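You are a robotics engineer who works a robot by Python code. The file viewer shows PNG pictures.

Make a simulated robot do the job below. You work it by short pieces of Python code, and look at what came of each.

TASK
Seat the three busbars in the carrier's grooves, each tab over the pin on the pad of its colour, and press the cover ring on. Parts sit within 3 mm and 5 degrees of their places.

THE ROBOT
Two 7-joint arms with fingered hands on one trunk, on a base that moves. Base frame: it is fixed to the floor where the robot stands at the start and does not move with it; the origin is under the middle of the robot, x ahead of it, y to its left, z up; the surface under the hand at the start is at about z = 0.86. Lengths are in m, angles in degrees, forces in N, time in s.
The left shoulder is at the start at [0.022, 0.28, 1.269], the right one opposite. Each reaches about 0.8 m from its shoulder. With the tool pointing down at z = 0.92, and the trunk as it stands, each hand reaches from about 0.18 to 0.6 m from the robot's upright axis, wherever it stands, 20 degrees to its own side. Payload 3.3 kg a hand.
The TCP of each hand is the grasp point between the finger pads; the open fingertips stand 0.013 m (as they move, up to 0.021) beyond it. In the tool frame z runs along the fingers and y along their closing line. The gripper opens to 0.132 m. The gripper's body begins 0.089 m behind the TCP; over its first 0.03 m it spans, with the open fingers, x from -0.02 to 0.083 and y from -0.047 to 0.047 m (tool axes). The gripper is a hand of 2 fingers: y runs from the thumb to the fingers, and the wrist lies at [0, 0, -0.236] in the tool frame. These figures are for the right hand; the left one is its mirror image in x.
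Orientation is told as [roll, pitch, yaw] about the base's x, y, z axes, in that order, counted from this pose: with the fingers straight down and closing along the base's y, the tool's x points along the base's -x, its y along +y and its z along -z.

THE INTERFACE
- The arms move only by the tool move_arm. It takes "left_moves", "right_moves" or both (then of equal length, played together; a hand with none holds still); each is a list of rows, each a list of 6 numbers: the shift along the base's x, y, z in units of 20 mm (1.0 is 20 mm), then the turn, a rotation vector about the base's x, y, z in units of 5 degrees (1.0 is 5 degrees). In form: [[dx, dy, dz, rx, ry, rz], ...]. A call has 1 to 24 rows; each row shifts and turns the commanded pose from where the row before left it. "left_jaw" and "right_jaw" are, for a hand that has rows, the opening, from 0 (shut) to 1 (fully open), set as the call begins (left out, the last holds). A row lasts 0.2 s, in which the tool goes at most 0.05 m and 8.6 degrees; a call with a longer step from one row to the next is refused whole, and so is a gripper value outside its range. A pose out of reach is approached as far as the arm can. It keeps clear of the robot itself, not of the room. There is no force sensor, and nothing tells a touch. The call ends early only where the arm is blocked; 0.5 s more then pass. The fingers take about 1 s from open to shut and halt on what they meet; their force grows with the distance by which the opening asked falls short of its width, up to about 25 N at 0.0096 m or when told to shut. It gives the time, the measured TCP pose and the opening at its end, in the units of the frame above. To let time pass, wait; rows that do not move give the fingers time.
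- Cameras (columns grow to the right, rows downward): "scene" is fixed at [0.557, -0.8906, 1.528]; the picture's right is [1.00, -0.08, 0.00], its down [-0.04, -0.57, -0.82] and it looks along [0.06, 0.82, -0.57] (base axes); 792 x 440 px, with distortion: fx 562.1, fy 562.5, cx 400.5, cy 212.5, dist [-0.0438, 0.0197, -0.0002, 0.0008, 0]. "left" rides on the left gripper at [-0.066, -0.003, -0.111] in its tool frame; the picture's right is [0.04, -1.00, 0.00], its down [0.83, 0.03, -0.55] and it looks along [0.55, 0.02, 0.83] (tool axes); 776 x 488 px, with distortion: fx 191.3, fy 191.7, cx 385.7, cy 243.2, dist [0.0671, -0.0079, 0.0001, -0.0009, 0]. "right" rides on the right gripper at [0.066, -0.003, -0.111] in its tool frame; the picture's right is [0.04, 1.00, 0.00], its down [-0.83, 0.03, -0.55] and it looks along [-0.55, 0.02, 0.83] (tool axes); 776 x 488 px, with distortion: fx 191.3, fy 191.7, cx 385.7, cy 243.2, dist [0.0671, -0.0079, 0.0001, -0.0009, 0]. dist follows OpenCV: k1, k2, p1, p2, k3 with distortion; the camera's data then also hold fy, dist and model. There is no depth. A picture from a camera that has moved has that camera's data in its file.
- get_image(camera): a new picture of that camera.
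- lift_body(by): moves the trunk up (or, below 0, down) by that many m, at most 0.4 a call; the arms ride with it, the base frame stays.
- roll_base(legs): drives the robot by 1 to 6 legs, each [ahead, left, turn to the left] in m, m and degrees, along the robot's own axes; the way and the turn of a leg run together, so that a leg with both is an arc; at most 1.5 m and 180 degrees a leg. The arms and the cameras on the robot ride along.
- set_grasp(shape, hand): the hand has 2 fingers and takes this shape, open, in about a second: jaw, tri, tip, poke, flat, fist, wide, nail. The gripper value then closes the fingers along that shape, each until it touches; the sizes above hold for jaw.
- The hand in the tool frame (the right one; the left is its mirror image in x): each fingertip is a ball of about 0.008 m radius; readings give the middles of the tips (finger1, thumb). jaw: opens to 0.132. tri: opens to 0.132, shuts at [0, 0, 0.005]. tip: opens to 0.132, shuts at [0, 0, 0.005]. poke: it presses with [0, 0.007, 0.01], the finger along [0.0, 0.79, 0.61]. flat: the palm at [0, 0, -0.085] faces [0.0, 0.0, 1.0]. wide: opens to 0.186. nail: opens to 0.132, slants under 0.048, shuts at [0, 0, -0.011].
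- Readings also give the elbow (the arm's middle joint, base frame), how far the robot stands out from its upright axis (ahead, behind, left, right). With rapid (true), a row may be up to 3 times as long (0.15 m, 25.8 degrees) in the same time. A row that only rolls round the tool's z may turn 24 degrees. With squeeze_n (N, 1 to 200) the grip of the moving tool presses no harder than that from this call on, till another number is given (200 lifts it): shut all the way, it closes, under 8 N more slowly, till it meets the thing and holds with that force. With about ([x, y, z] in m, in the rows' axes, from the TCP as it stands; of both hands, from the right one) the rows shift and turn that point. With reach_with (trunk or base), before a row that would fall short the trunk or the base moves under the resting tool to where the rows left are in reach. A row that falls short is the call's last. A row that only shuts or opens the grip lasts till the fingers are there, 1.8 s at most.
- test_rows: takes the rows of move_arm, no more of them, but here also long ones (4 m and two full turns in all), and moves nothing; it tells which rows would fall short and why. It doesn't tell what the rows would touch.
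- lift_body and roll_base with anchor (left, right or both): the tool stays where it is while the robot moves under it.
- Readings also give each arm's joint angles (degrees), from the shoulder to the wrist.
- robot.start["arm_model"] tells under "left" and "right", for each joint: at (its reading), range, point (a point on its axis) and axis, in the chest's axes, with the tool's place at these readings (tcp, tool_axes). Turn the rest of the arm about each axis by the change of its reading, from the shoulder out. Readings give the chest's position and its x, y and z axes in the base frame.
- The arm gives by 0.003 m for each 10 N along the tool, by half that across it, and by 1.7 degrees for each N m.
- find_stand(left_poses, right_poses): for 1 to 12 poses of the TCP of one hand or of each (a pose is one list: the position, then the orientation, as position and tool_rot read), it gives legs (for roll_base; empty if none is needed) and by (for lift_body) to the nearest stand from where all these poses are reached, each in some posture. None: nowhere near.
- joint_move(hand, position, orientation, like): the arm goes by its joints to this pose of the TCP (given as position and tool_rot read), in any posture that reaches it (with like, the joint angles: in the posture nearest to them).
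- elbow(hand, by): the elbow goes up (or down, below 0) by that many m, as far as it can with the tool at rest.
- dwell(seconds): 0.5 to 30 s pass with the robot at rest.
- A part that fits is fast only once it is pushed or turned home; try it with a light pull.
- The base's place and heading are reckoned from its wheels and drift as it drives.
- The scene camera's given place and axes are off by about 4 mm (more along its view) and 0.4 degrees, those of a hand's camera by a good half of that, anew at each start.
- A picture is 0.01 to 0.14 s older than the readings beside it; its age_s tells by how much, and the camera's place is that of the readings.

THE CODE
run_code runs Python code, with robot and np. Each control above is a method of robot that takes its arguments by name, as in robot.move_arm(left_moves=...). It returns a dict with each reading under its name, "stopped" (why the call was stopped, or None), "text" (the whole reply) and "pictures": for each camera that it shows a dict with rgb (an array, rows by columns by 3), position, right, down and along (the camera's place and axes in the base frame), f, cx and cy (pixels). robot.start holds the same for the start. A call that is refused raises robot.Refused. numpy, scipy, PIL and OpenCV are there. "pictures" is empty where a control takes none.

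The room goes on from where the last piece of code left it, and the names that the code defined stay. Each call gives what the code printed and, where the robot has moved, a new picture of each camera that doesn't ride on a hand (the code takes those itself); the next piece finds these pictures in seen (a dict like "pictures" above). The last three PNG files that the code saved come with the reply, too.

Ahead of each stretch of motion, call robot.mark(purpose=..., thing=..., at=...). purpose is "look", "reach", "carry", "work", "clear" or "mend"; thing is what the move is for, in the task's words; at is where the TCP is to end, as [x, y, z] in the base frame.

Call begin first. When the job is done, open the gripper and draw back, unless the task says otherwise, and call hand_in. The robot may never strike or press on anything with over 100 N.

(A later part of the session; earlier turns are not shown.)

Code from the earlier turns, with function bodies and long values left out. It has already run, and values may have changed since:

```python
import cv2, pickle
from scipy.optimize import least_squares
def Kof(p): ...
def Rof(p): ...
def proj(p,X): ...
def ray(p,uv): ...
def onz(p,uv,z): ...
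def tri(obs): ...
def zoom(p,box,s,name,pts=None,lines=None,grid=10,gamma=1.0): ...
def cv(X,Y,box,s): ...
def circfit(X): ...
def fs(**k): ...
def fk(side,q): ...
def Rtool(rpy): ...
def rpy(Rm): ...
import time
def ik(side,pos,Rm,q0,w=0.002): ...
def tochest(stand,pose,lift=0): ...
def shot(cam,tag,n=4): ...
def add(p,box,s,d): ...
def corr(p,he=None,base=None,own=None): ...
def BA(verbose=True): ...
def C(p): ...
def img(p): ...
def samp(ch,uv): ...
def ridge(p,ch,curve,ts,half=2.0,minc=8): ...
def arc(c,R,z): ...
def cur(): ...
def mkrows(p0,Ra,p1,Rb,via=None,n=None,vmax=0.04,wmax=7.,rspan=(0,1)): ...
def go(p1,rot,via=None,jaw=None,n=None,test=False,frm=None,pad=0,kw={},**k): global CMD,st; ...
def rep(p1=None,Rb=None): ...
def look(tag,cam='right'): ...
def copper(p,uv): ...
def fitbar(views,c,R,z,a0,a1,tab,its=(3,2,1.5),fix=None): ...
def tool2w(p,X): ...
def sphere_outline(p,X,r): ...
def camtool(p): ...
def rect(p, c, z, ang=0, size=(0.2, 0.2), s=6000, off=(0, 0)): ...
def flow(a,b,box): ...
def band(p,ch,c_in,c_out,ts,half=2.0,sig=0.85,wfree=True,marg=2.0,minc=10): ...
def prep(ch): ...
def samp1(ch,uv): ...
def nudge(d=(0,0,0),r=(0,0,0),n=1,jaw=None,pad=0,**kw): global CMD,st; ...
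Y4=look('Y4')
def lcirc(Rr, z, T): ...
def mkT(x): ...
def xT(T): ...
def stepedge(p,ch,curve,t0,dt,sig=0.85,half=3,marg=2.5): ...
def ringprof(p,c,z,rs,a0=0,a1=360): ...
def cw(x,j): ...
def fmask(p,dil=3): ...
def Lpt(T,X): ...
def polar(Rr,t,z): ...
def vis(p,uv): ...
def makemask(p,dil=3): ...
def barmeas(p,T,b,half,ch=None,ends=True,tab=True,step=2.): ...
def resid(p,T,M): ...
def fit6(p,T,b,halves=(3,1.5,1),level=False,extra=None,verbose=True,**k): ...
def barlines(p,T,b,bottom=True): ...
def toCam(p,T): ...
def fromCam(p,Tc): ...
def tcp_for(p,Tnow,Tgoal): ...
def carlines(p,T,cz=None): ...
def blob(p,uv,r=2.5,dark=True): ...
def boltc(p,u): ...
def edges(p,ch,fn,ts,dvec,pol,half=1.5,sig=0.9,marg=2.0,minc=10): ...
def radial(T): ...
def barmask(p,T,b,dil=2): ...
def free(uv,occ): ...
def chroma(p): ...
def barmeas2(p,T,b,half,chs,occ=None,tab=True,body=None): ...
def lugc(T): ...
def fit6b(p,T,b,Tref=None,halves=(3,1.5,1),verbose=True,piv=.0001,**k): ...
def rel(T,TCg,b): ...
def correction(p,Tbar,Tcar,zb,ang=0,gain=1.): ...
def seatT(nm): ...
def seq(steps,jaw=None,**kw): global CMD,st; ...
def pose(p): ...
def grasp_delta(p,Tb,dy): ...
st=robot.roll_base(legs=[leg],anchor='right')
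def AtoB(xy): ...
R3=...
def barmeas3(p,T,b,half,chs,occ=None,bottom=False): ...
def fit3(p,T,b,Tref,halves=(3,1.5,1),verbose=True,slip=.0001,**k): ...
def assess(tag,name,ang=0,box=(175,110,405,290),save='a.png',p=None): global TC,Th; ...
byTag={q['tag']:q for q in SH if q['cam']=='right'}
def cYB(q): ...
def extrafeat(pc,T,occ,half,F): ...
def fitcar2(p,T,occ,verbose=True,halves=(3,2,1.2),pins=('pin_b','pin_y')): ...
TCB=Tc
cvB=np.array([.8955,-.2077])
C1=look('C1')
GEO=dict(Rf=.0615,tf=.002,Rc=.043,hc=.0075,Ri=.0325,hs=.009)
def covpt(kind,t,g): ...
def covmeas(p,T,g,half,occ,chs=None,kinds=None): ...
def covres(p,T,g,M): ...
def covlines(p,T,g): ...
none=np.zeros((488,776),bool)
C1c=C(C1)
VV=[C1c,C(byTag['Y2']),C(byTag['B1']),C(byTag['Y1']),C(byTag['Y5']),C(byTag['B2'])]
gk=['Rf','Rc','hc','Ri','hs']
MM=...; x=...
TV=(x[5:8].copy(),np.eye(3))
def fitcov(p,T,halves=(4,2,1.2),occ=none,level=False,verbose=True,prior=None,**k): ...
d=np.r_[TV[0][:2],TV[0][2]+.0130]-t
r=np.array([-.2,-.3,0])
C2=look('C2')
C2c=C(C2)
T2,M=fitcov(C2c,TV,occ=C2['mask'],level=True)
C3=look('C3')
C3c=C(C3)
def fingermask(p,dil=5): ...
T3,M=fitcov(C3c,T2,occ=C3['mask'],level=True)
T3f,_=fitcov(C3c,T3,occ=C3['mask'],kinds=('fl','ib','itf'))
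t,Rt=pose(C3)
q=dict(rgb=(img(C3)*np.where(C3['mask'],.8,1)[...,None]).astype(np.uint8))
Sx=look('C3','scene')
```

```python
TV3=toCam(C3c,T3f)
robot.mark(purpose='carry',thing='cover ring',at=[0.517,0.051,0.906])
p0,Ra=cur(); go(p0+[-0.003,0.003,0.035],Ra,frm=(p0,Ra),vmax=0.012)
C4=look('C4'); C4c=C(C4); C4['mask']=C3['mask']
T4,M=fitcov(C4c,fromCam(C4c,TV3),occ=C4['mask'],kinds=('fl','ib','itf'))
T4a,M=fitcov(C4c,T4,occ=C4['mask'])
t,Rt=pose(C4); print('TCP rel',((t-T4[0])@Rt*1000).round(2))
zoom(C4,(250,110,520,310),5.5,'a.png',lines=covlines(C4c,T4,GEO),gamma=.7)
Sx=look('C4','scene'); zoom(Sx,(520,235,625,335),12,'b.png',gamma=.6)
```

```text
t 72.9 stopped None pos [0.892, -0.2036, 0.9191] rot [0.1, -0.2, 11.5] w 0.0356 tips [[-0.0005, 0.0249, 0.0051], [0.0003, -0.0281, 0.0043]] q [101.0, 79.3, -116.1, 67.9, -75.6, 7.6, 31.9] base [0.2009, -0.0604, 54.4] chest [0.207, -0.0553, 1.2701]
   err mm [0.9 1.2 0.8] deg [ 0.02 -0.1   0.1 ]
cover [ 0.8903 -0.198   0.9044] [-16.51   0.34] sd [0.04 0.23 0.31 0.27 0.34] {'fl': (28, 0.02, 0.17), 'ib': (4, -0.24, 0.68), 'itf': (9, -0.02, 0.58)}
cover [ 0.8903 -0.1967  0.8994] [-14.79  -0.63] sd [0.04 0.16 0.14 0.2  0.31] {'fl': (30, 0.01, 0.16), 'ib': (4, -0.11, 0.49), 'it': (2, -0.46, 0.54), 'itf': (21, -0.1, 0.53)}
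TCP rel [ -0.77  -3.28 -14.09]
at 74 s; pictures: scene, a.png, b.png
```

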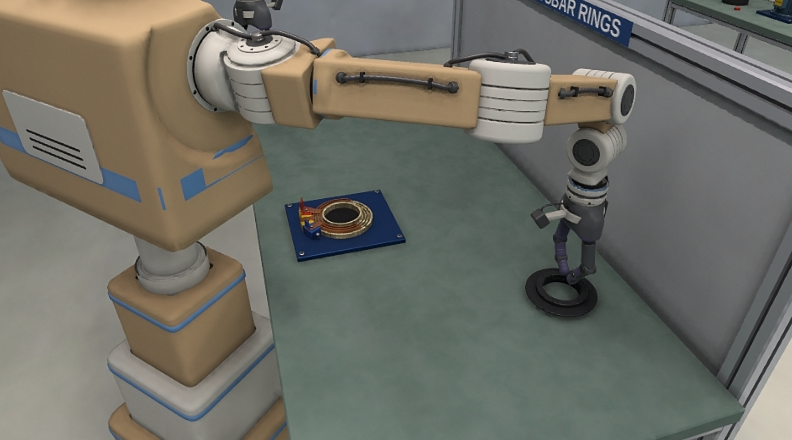

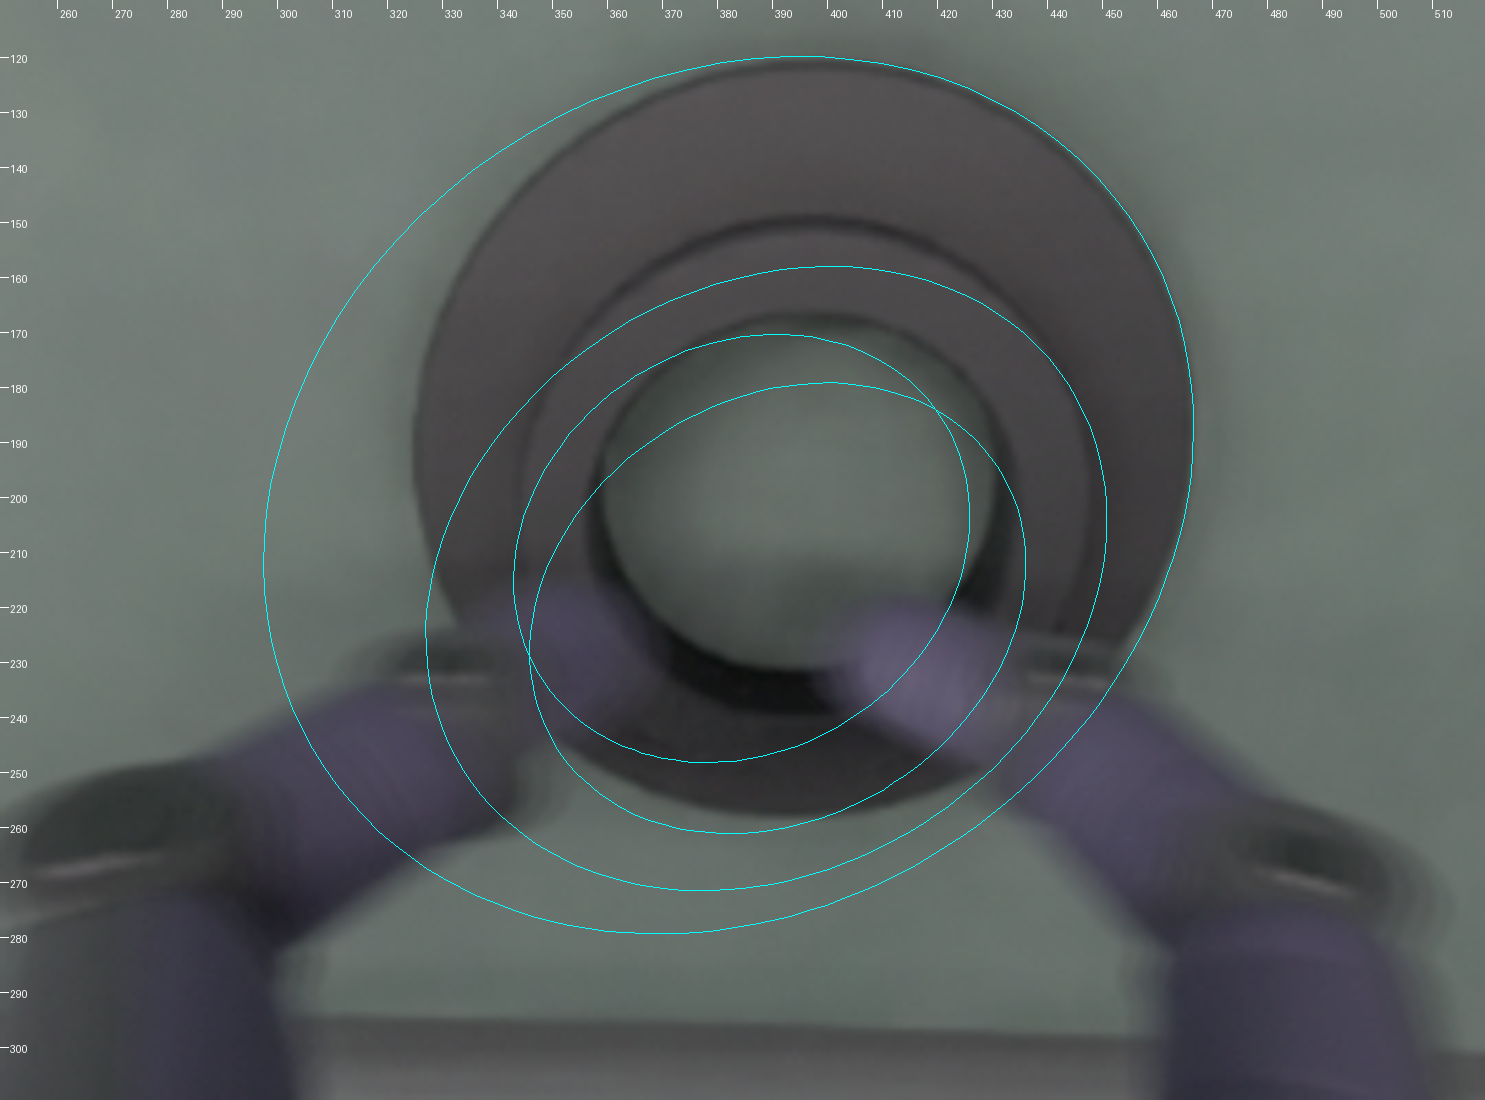

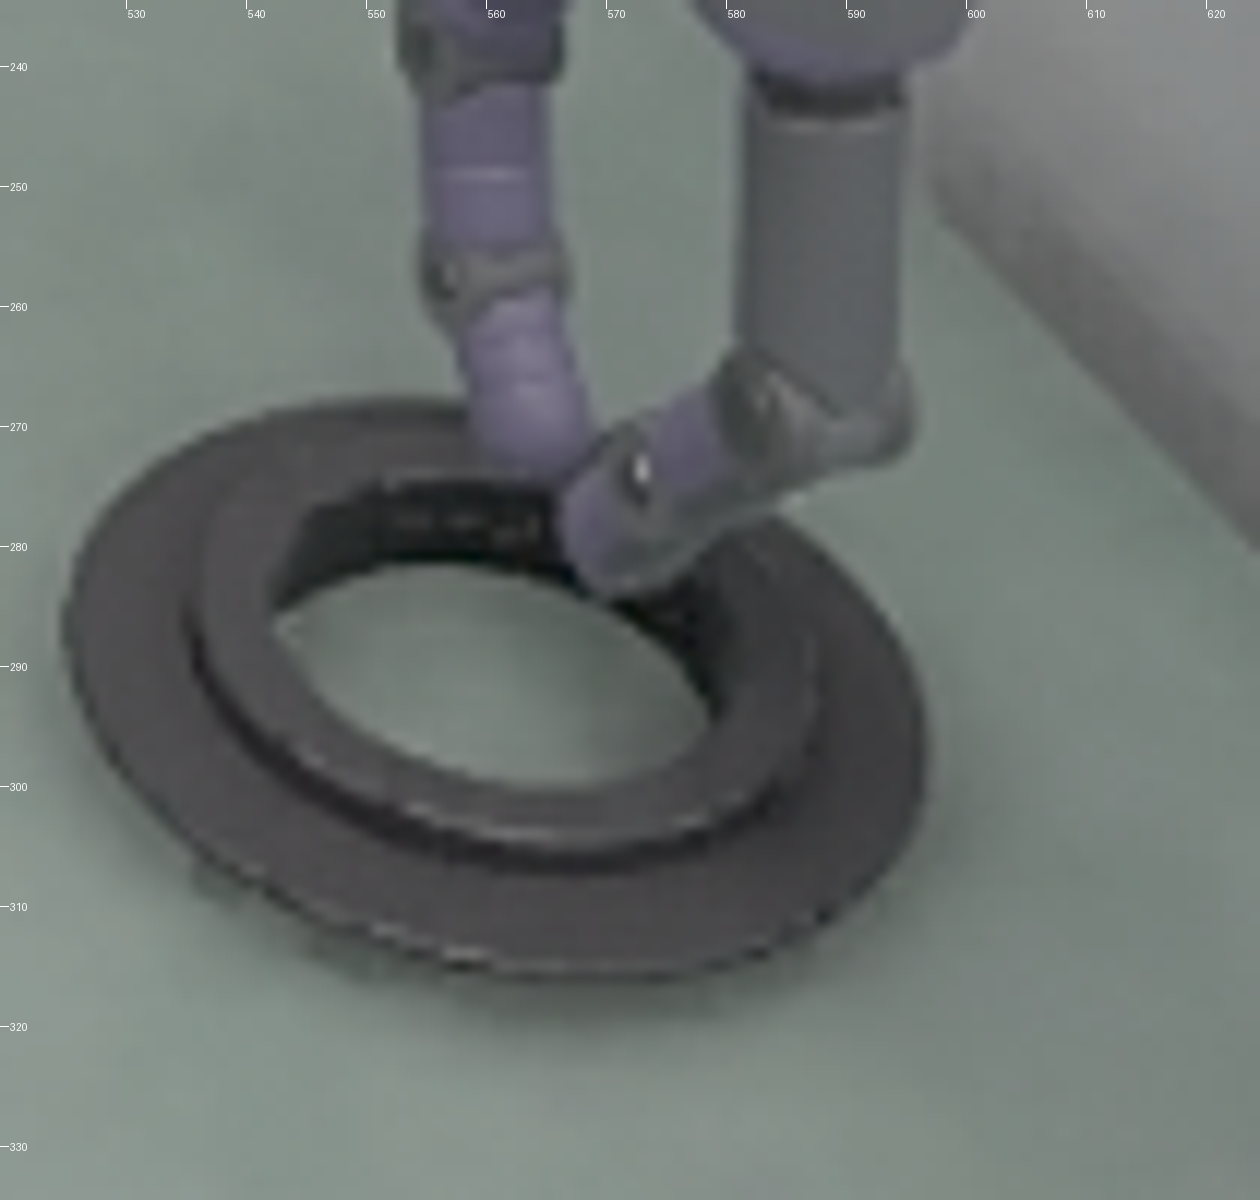

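```python
pc=VV[2]; cB=x[11:14] if False else np.array([0.899,-0.1994,0.8695])
for pts in ([(690,490),(800,540),(960,580)],[(660,517),(800,575),(910,597)]):
    zs=[]
    for a,b in pts:
        d_=ray(pc,cv(a,b,(40,235),8))[0]; o=pc['position']-cB
        A_=d_[0]**2+d_[1]**2;B_=o[0]*d_[0]+o[1]*d_[1];C_=o[0]**2+o[1]**2-GEO['Ri']**2
        t_=(-B_+np.sqrt(B_*B_-A_*C_))/A_; zs.append((o+t_*d_)[2]*1000)
    print(np.round(zs,1))
C5=look('C5'); C5c=C(C5); C5['mask']=Y4['mask']|R3['mask']
X=onz(C5c,[cv(a,b,(250,110),5.5) for a,b in[(413,450),(520,180),(800,57),(1100,185),(1193,430),(800,817)]],.8705); c5,r5,_=circfit(X); print(c5,r5)
T5,M=fitcov(C5c,(np.r_[c5,.8705],np.eye(3)),occ=C5['mask'],level=True); _=fitcov(C5c,T5,occ=C5['mask'])
zoom(C5,(290,105,490,275),7,'a.png',lines=covlines(C5c,T5,GEO),gamma=.7)
print(pose(C5)[0])
zoom(byTag['Y2'],(365,298,425,318),24,'b.png',gamma=.45,grid=5)
```

```text
[-4.3 -4.1 -3.1]
[-0.   0.3  0.3]
[ 0.88989743 -0.19293119] 0.06014054383319768
cover [ 0.8904 -0.1925  0.8701] [-0.  0.] sd [0.02 0.02 0.06 0.01 0.01] {'fl': (86, -0.01, 0.11), 'ib': (23, 0.08, 0.15), 'it': (2, 1.23, 0.0), 'itf': (6, -0.48, 0.21)}
cover [ 0.8905 -0.1924  0.8704] [-0.39  0.53] sd [0.04 0.04 0.09 0.15 0.13] {'fl': (79, -0.02, 0.16), 'ib': (24, 0.13, 0.17), 'it': (16, 1.07, 0.16), 'itf': (7, -0.27, 0.24)}
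[ 0.89169942 -0.20096258  0.9183925 ]
at 74 s; pictures: a.png, b.png
```

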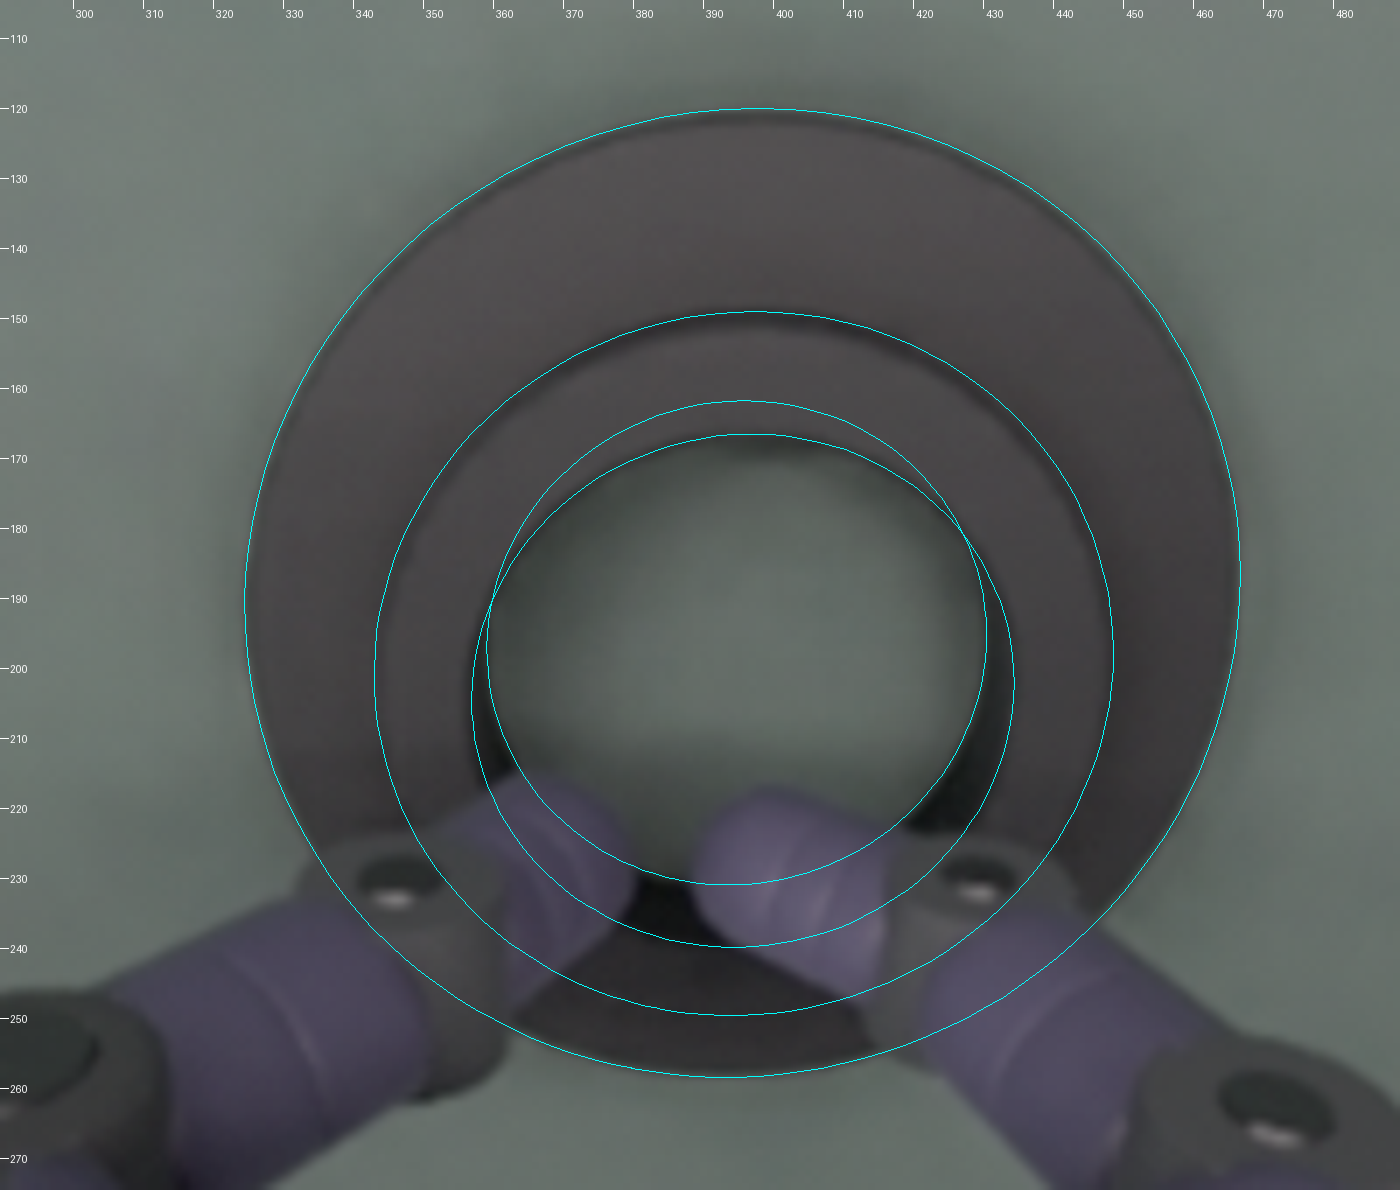

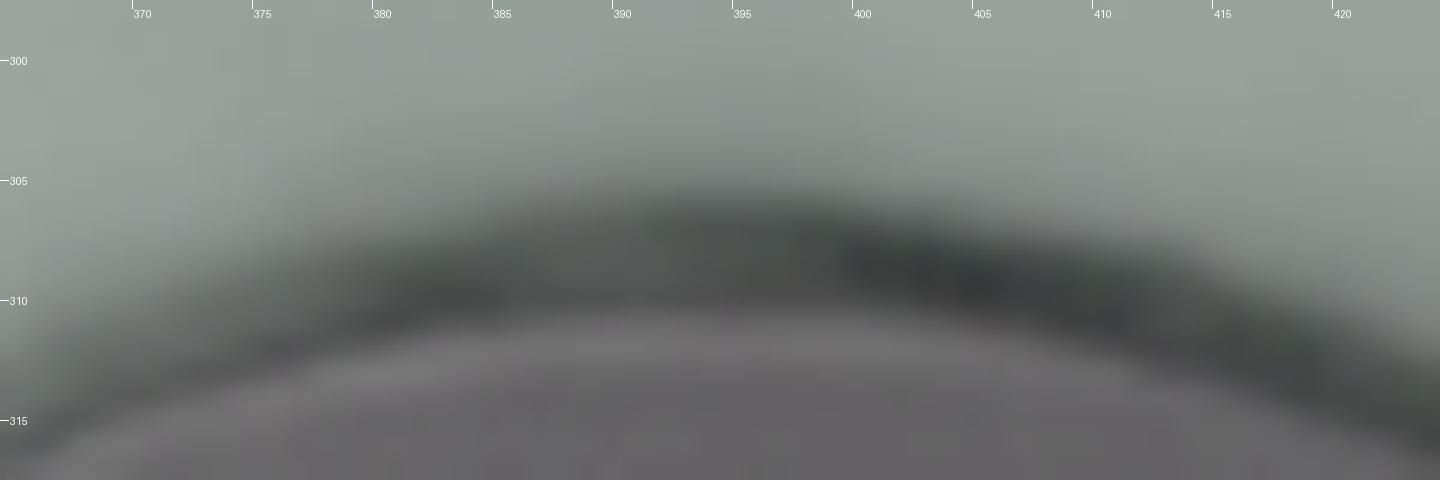

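```python
robot.mark(purpose='mend',thing='cover ring',at=[0.890,-0.1925,0.873])
t,Rt=pose(C5); t=(t+cur()[0])/2; d=np.r_[T5[0][:2],T5[0][2]+.028]-t; print(d*1000)
seq([(d[0]*a,d[1]*a,d[2]*b) for a,b in zip((.25,.35,.3,.1,0,0),(0,.1,.2,.25,.25,.2))],jaw=1.0)
time.sleep(.4)
C6=look('C6'); C6c=C(C6); C6['mask']=fingermask(C6)
T6,M=fitcov(C6c,T5,occ=C6['mask'],level=True)
t,Rt=pose(C6); print('TCP rel',((t-T6[0])@Rt*1000).round(2),'tips',((t+C6['tips']@Rt.T-T6[0])@Rt*1000).round(2))
zoom(C6,(230,100,550,300),4.5,'a.png',lines=covlines(C6c,T6,GEO),gamma=.7)
```

```text
[ -1.42935267   9.75713886 -20.67637095]
t 75.6 stopped None pos [0.89, -0.1931, 0.8964] rot [0.1, -0.1, 11.5] w 0.1321 tips [[0.0005, 0.0734, 0.0047], [-0.0009, -0.0743, 0.0046]] q [96.1, 77.4, -116.5, 67.9, -70.6, 8.8, 34.5] base [0.2009, -0.0604, 54.4] chest [0.207, -0.0553, 1.2701]
cover [ 0.8904 -0.1933  0.8693] [-0.  0.] sd [0.02 0.02 0.03 0.01 0.01] {'fl': (120, 0.01, 0.12), 'ib': (60, 0.06, 0.23), 'it': (3, 1.14, 0.03), 'itf': (55, -0.28, 0.34)}
TCP rel [  0.57   0.53 -26.61] tips [[  1.07  73.93 -21.91]
 [ -0.33 -73.77 -22.01]]
at 76 s; pictures: scene, a.png
```

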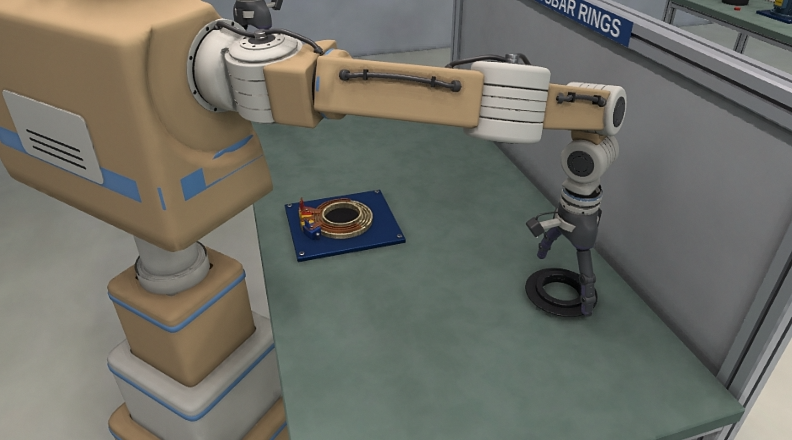

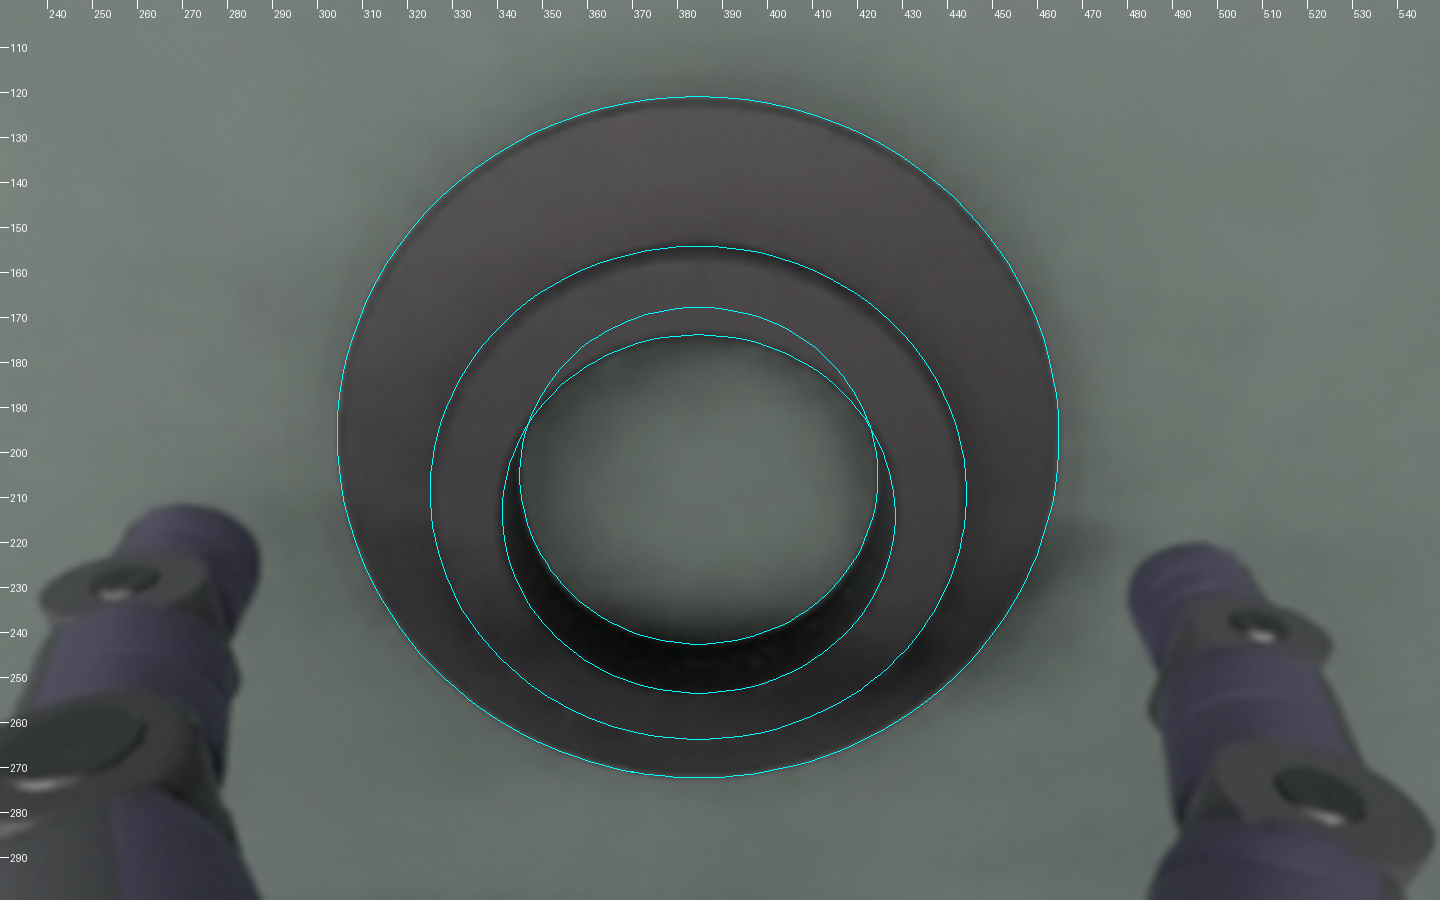

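```python
seq([(0.0003,0,-0.006),(0.0002,0,-0.008),(0,0,-0.006),(0,0,-0.003),(0,0,-0.002)])
C7=look('C7'); C7c=C(C7); C7['mask']=fingermask(C7)
T7,M=fitcov(C7c,T6,occ=C7['mask'],level=True)
t,Rt=pose(C7); print('TCP rel',((t-T7[0])@Rt*1000).round(2),'tips',((t+C7['tips']@Rt.T-T7[0])@Rt*1000).round(2))
zoom(C7,(230,110,550,310),4.5,'a.png',lines=covlines(C7c,T7,GEO)+[sphere_outline(C7c,X,.008) for X in t+C7['tips']@Rt.T],gamma=.7)
Sx=look('C7','scene'); zoom(Sx,(515,240,625,335),12,'b.png',gamma=.6)
```

```text
t 77.2 stopped None pos [0.8921, -0.1933, 0.8723] rot [0.1, -0.2, 11.5] w 0.1321 tips [[0.0005, 0.0734, 0.0047], [-0.0009, -0.0743, 0.0046]] q [90.7, 75.5, -117.1, 65.5, -65.0, 10.7, 35.2] base [0.2009, -0.0604, 54.4] chest [0.2069, -0.0552, 1.2702]
cover [ 0.8896 -0.1931  0.871 ] [0. 0.] sd [0.02 0.02 0.03 0.01 0.01] {'fl': (111, 0.02, 0.11), 'ib': (40, 0.02, 0.12), 'it': (6, 1.16, 0.07), 'itf': (54, -0.34, 0.36)}
TCP rel [-1.11  0.26 -2.39] tips [[ -0.61  73.66   2.31]
 [ -2.01 -74.04   2.21]]
at 77 s; pictures: scene, a.png, b.png
```

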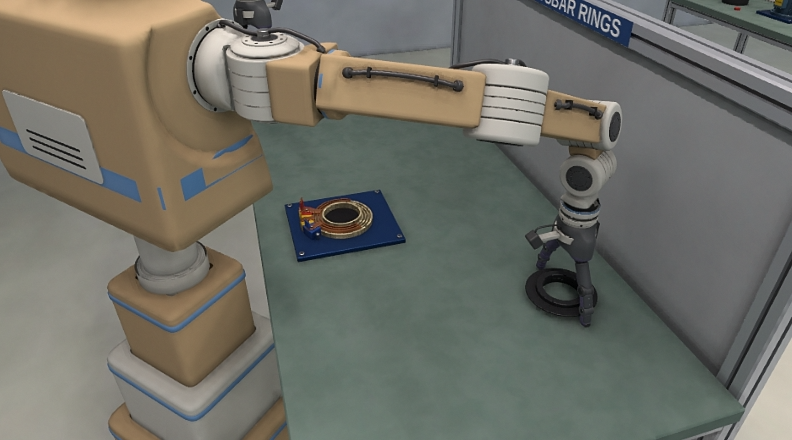

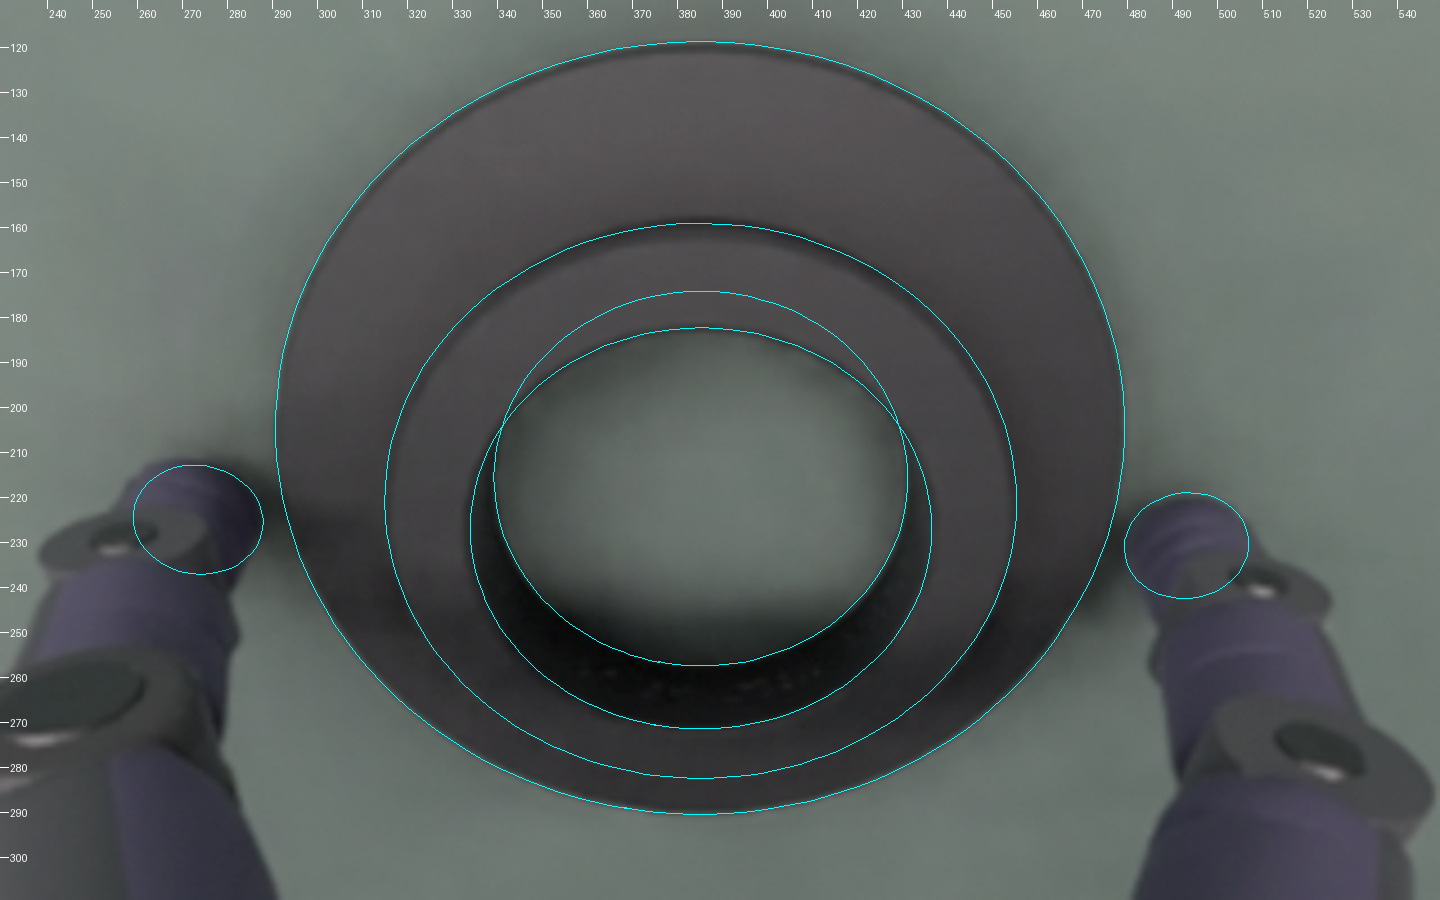

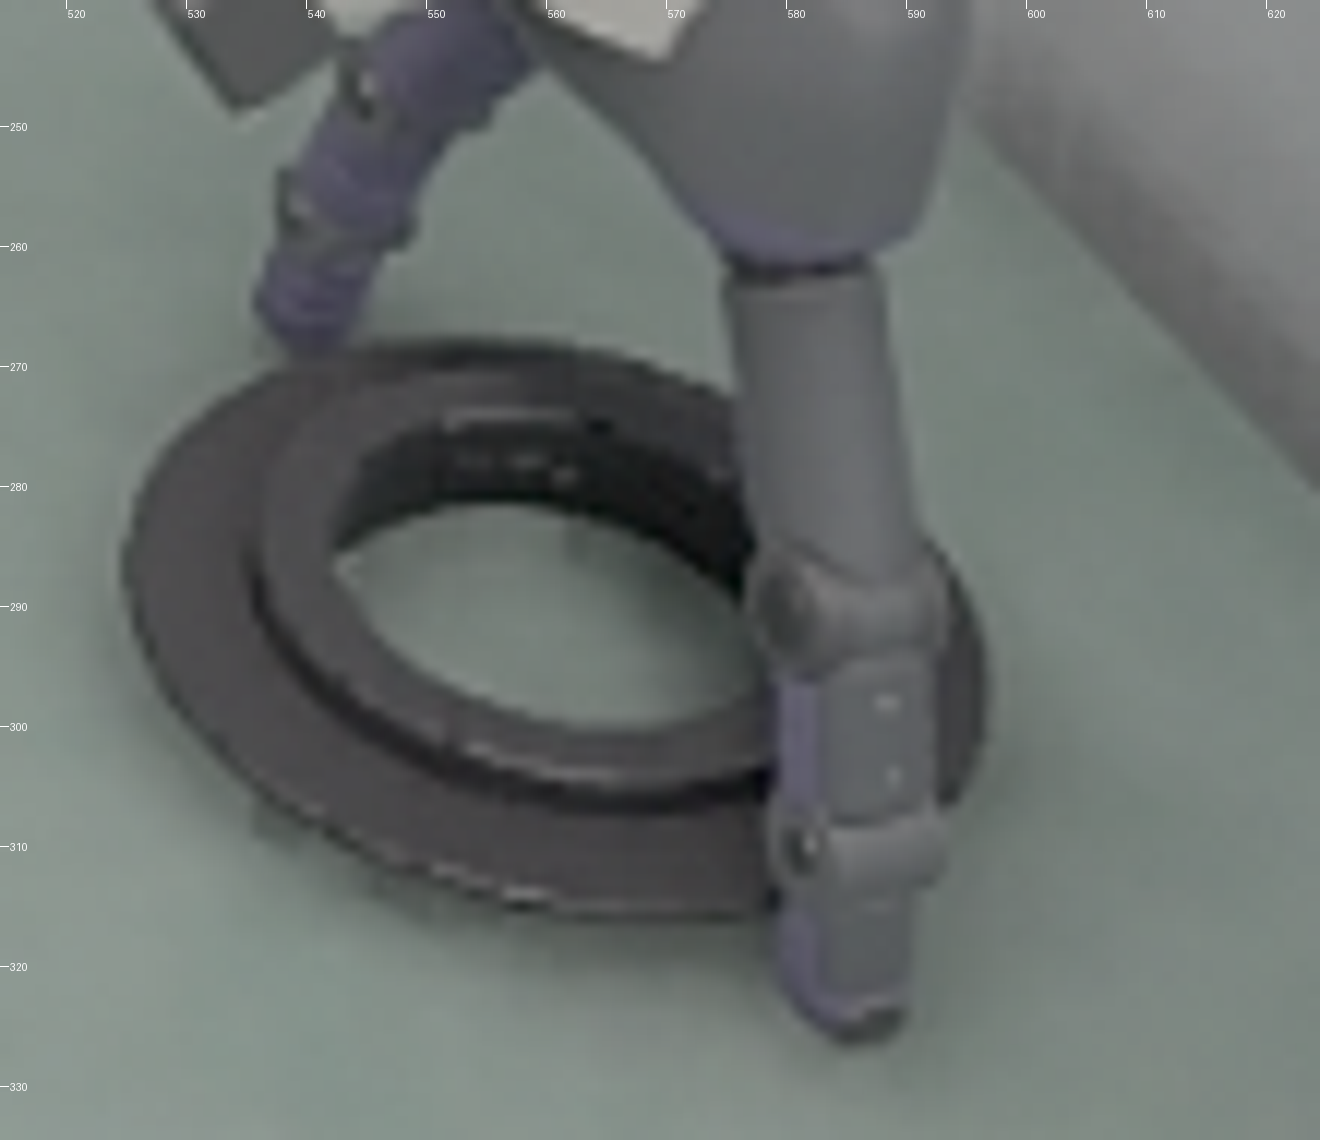

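```python
seq([(-0.0007,0,0)],jaw=0.0,squeeze_n=18)
if st['right_gripper_width']>0.126: seq([(0,0,0)])
time.sleep(.5)
C8=look('C8'); C8c=C(C8); C8['mask']=fingermask(C8)
T8,M=fitcov(C8c,T7,occ=C8['mask'],kinds=('fl','ib','itf'))
t,Rt=pose(C8); print('TCP rel',((t-T8[0])@Rt*1000).round(2),'tips',((t+C8['tips']@Rt.T-T8[0])@Rt*1000).round(2))
zoom(C8,(230,110,550,310),4.5,'a.png',lines=covlines(C8c,T8,GEO)+[sphere_outline(C8c,X,.008) for X in t+C8['tips']@Rt.T],gamma=.7)
```

```text
t 77.9 stopped None pos [0.8899, -0.1926, 0.8728] rot [0.1, -0.2, 11.5] w 0.1197 tips [[0.0002, 0.0682, 0.0042], [0.0, -0.0694, 0.0055]] q [90.8, 75.7, -116.9, 66.1, -65.0, 10.4, 35.5] base [0.2009, -0.0604, 54.4] chest [0.207, -0.0552, 1.2701]
cover [ 0.8893 -0.1931  0.8698] [0.07 0.12] sd [0.02 0.03 0.04 0.07 0.07] {'fl': (107, 0.02, 0.11), 'ib': (41, 0.02, 0.15), 'itf': (47, -0.23, 0.31)}
TCP rel [-0.13  0.75 -2.43] tips [[  0.07  68.95   1.77]
 [ -0.13 -68.65   3.07]]
at 78 s; pictures: scene, a.png
```

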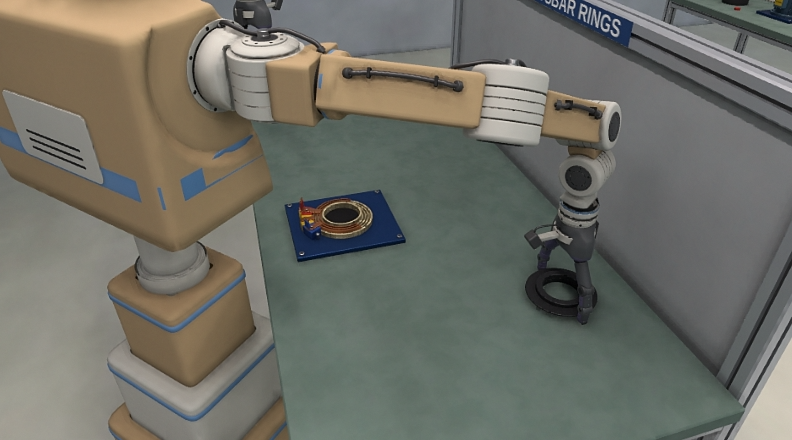

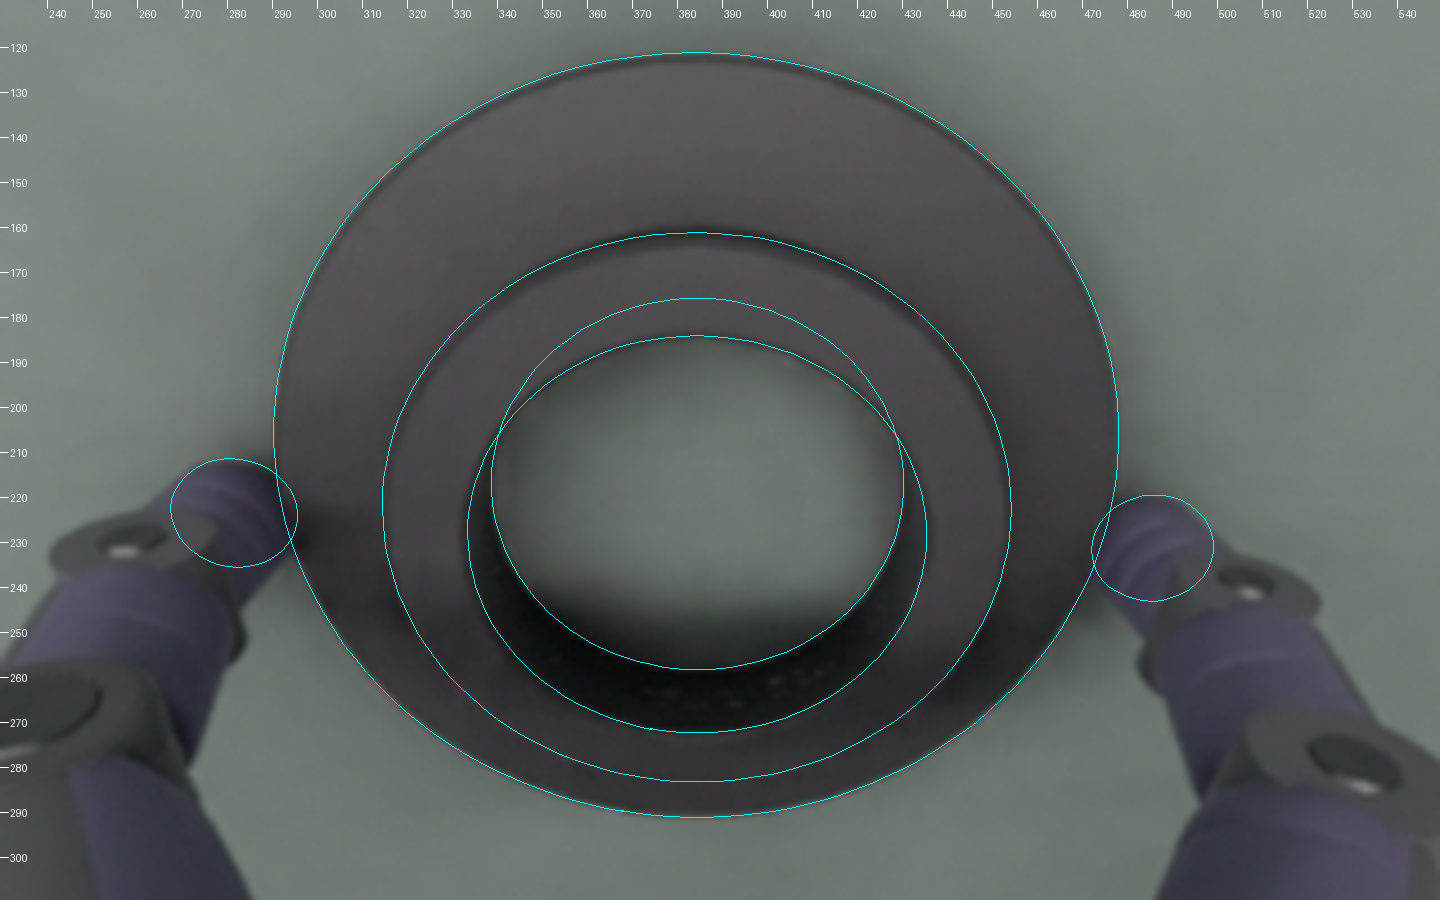

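```python
TV8=toCam(C8c,T8)
robot.mark(purpose='carry',thing='cover ring',at=[0.517,0.051,0.896])
seq([(0,0,0.002),(0,0,0.004),(0,0,0.004),(0,0,0.002)])
def covcheck(tag,**k):
    p=look(tag); pc=C(p); p['mask']=C8['mask']
    T,M=fitcov(pc,fromCam(pc,TVh),occ=p['mask'],kinds=('fl','ib','itf'),**k); t,Rt=pose(p)
    print('TCP rel',((t-T[0])@Rt*1000).round(2),'normal in tool',np.degrees(Rt.T@T[1][:,2])[:2].round(2))
    return p,pc,T
TVh=TV8
C9,C9c,T9=covcheck('C9')
zoom(C9,(230,110,550,310),4.5,'a.png',lines=covlines(C9c,T9,GEO),gamma=.7)
```

```text
t 79.2 stopped None pos [0.8903, -0.1937, 0.8835] rot [0.1, -0.2, 11.5] w 0.1169 tips [[-0.0001, 0.0654, 0.0055], [-0.0008, -0.0667, 0.0057]] q [92.7, 76.6, -116.3, 66.9, -67.5, 9.6, 34.9] base [0.2009, -0.0604, 54.4] chest [0.2072, -0.0552, 1.2701]
cover [ 0.8901 -0.1932  0.8796] [0.24 0.13] sd [0.02 0.03 0.05 0.07 0.07] {'fl': (107, 0.01, 0.11), 'ib': (19, 0.12, 0.13), 'itf': (43, -0.31, 0.35)}
TCP rel [-0.26  1.12 -3.29] normal in tool [-0.06 -0.39]
at 79 s; pictures: scene, a.png
```

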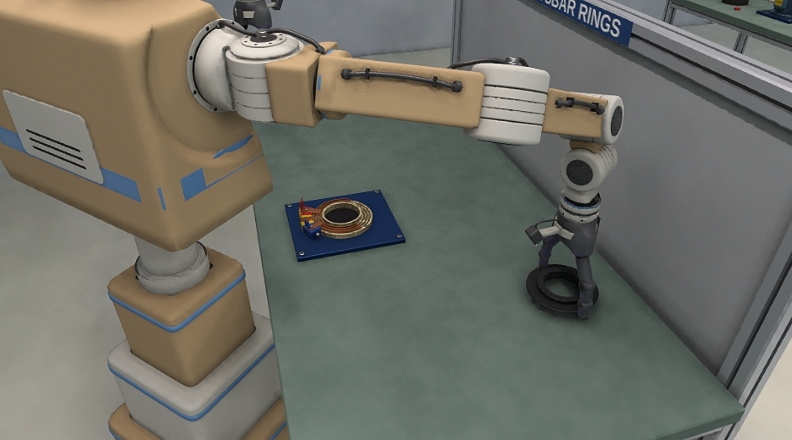

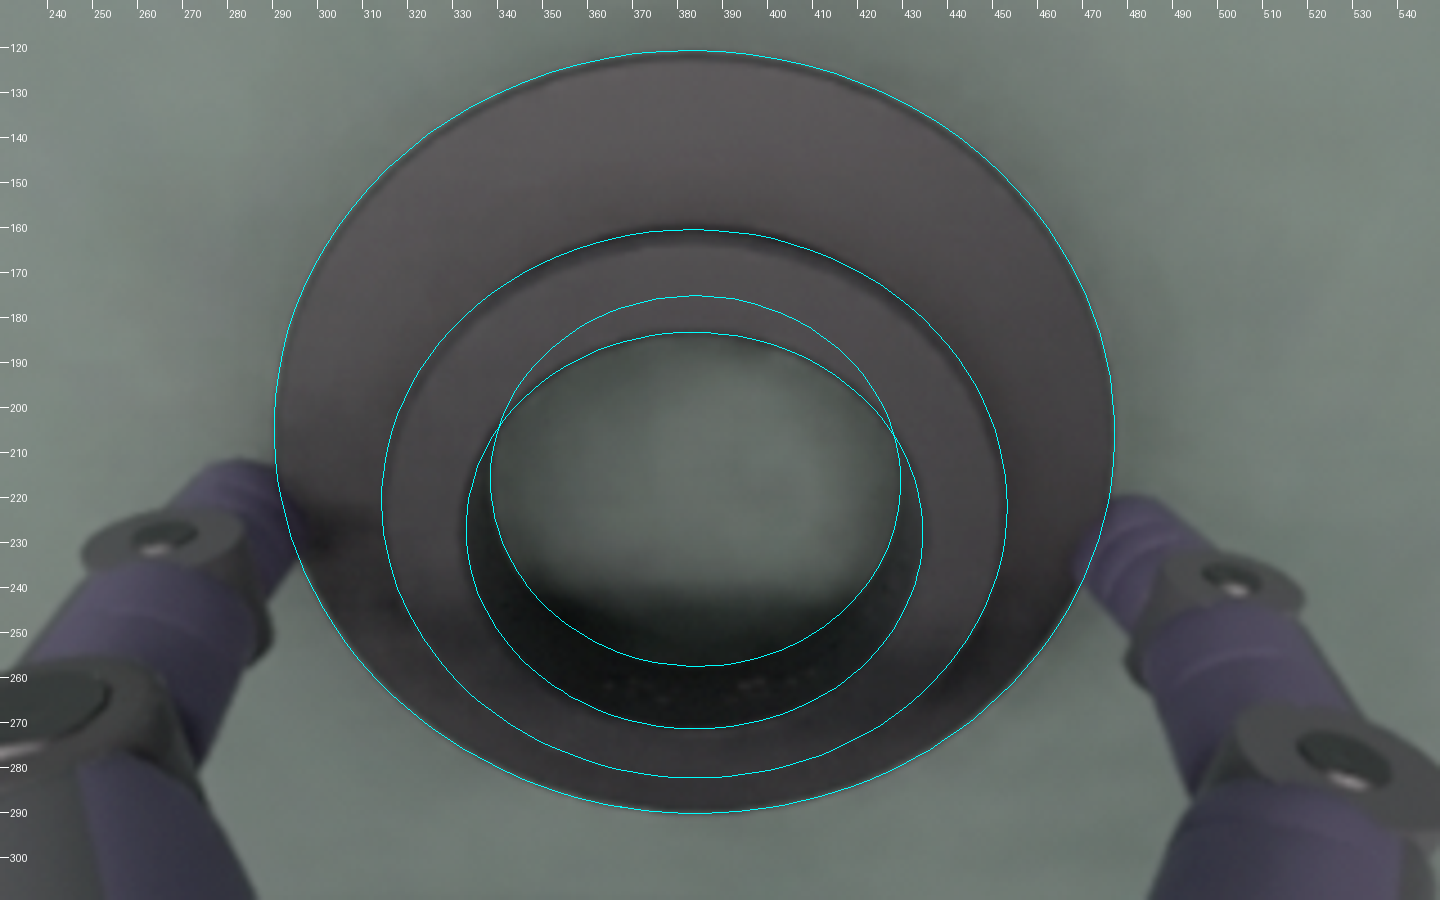

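```python
TVh=toCam(C9c,T9)
C10,C10c,T10=covcheck('C10')
p0,Ra=cur(); pend=np.r_[TCB[0][:2],0.918]
pm=np.array([0.70,-0.045,0.905])
go(pm,[0,0,11.4],via=[p0+[-0.06,0.05,0.012]],frm=(p0,Ra),vmax=0.035)
C11,C11c,T11=covcheck('C11')
zoom(C11,(230,110,550,310),4.5,'a.png',lines=covlines(C11c,T11,GEO),gamma=.7)
```

```text
cover [ 0.8901 -0.1932  0.8796] [0.24 0.15] sd [0.02 0.03 0.05 0.07 0.07] {'fl': (107, 0.01, 0.1), 'ib': (19, 0.1, 0.13), 'itf': (42, -0.34, 0.39)}
TCP rel [-0.26  1.12 -3.27] normal in tool [-0.07 -0.39]
t 81.8 stopped None pos [0.7001, -0.0455, 0.9076] rot [-0.1, 0.2, 11.4] w 0.1168 tips [[-0.0001, 0.0654, 0.0055], [-0.0008, -0.0667, 0.0057]] q [90.4, 65.5, -106.8, 116.8, -74.8, -7.7, 93.1] base [0.2009, -0.0605, 54.4] chest [0.2069, -0.056, 1.2786]
   err mm [ 0.1 -0.5  2.6] deg [-0.14  0.18  0.  ]
cover [ 0.6987 -0.0464  0.904 ] [ 0.27 -0.08] sd [0.02 0.03 0.05 0.07 0.07] {'fl': (108, 0.06, 0.13), 'ib': (54, -0.16, 0.15), 'itf': (37, -0.13, 0.38)}
TCP rel [-0.2   0.94 -3.34] normal in tool [ 0.18 -0.34]
at 82 s; pictures: scene, a.png
```

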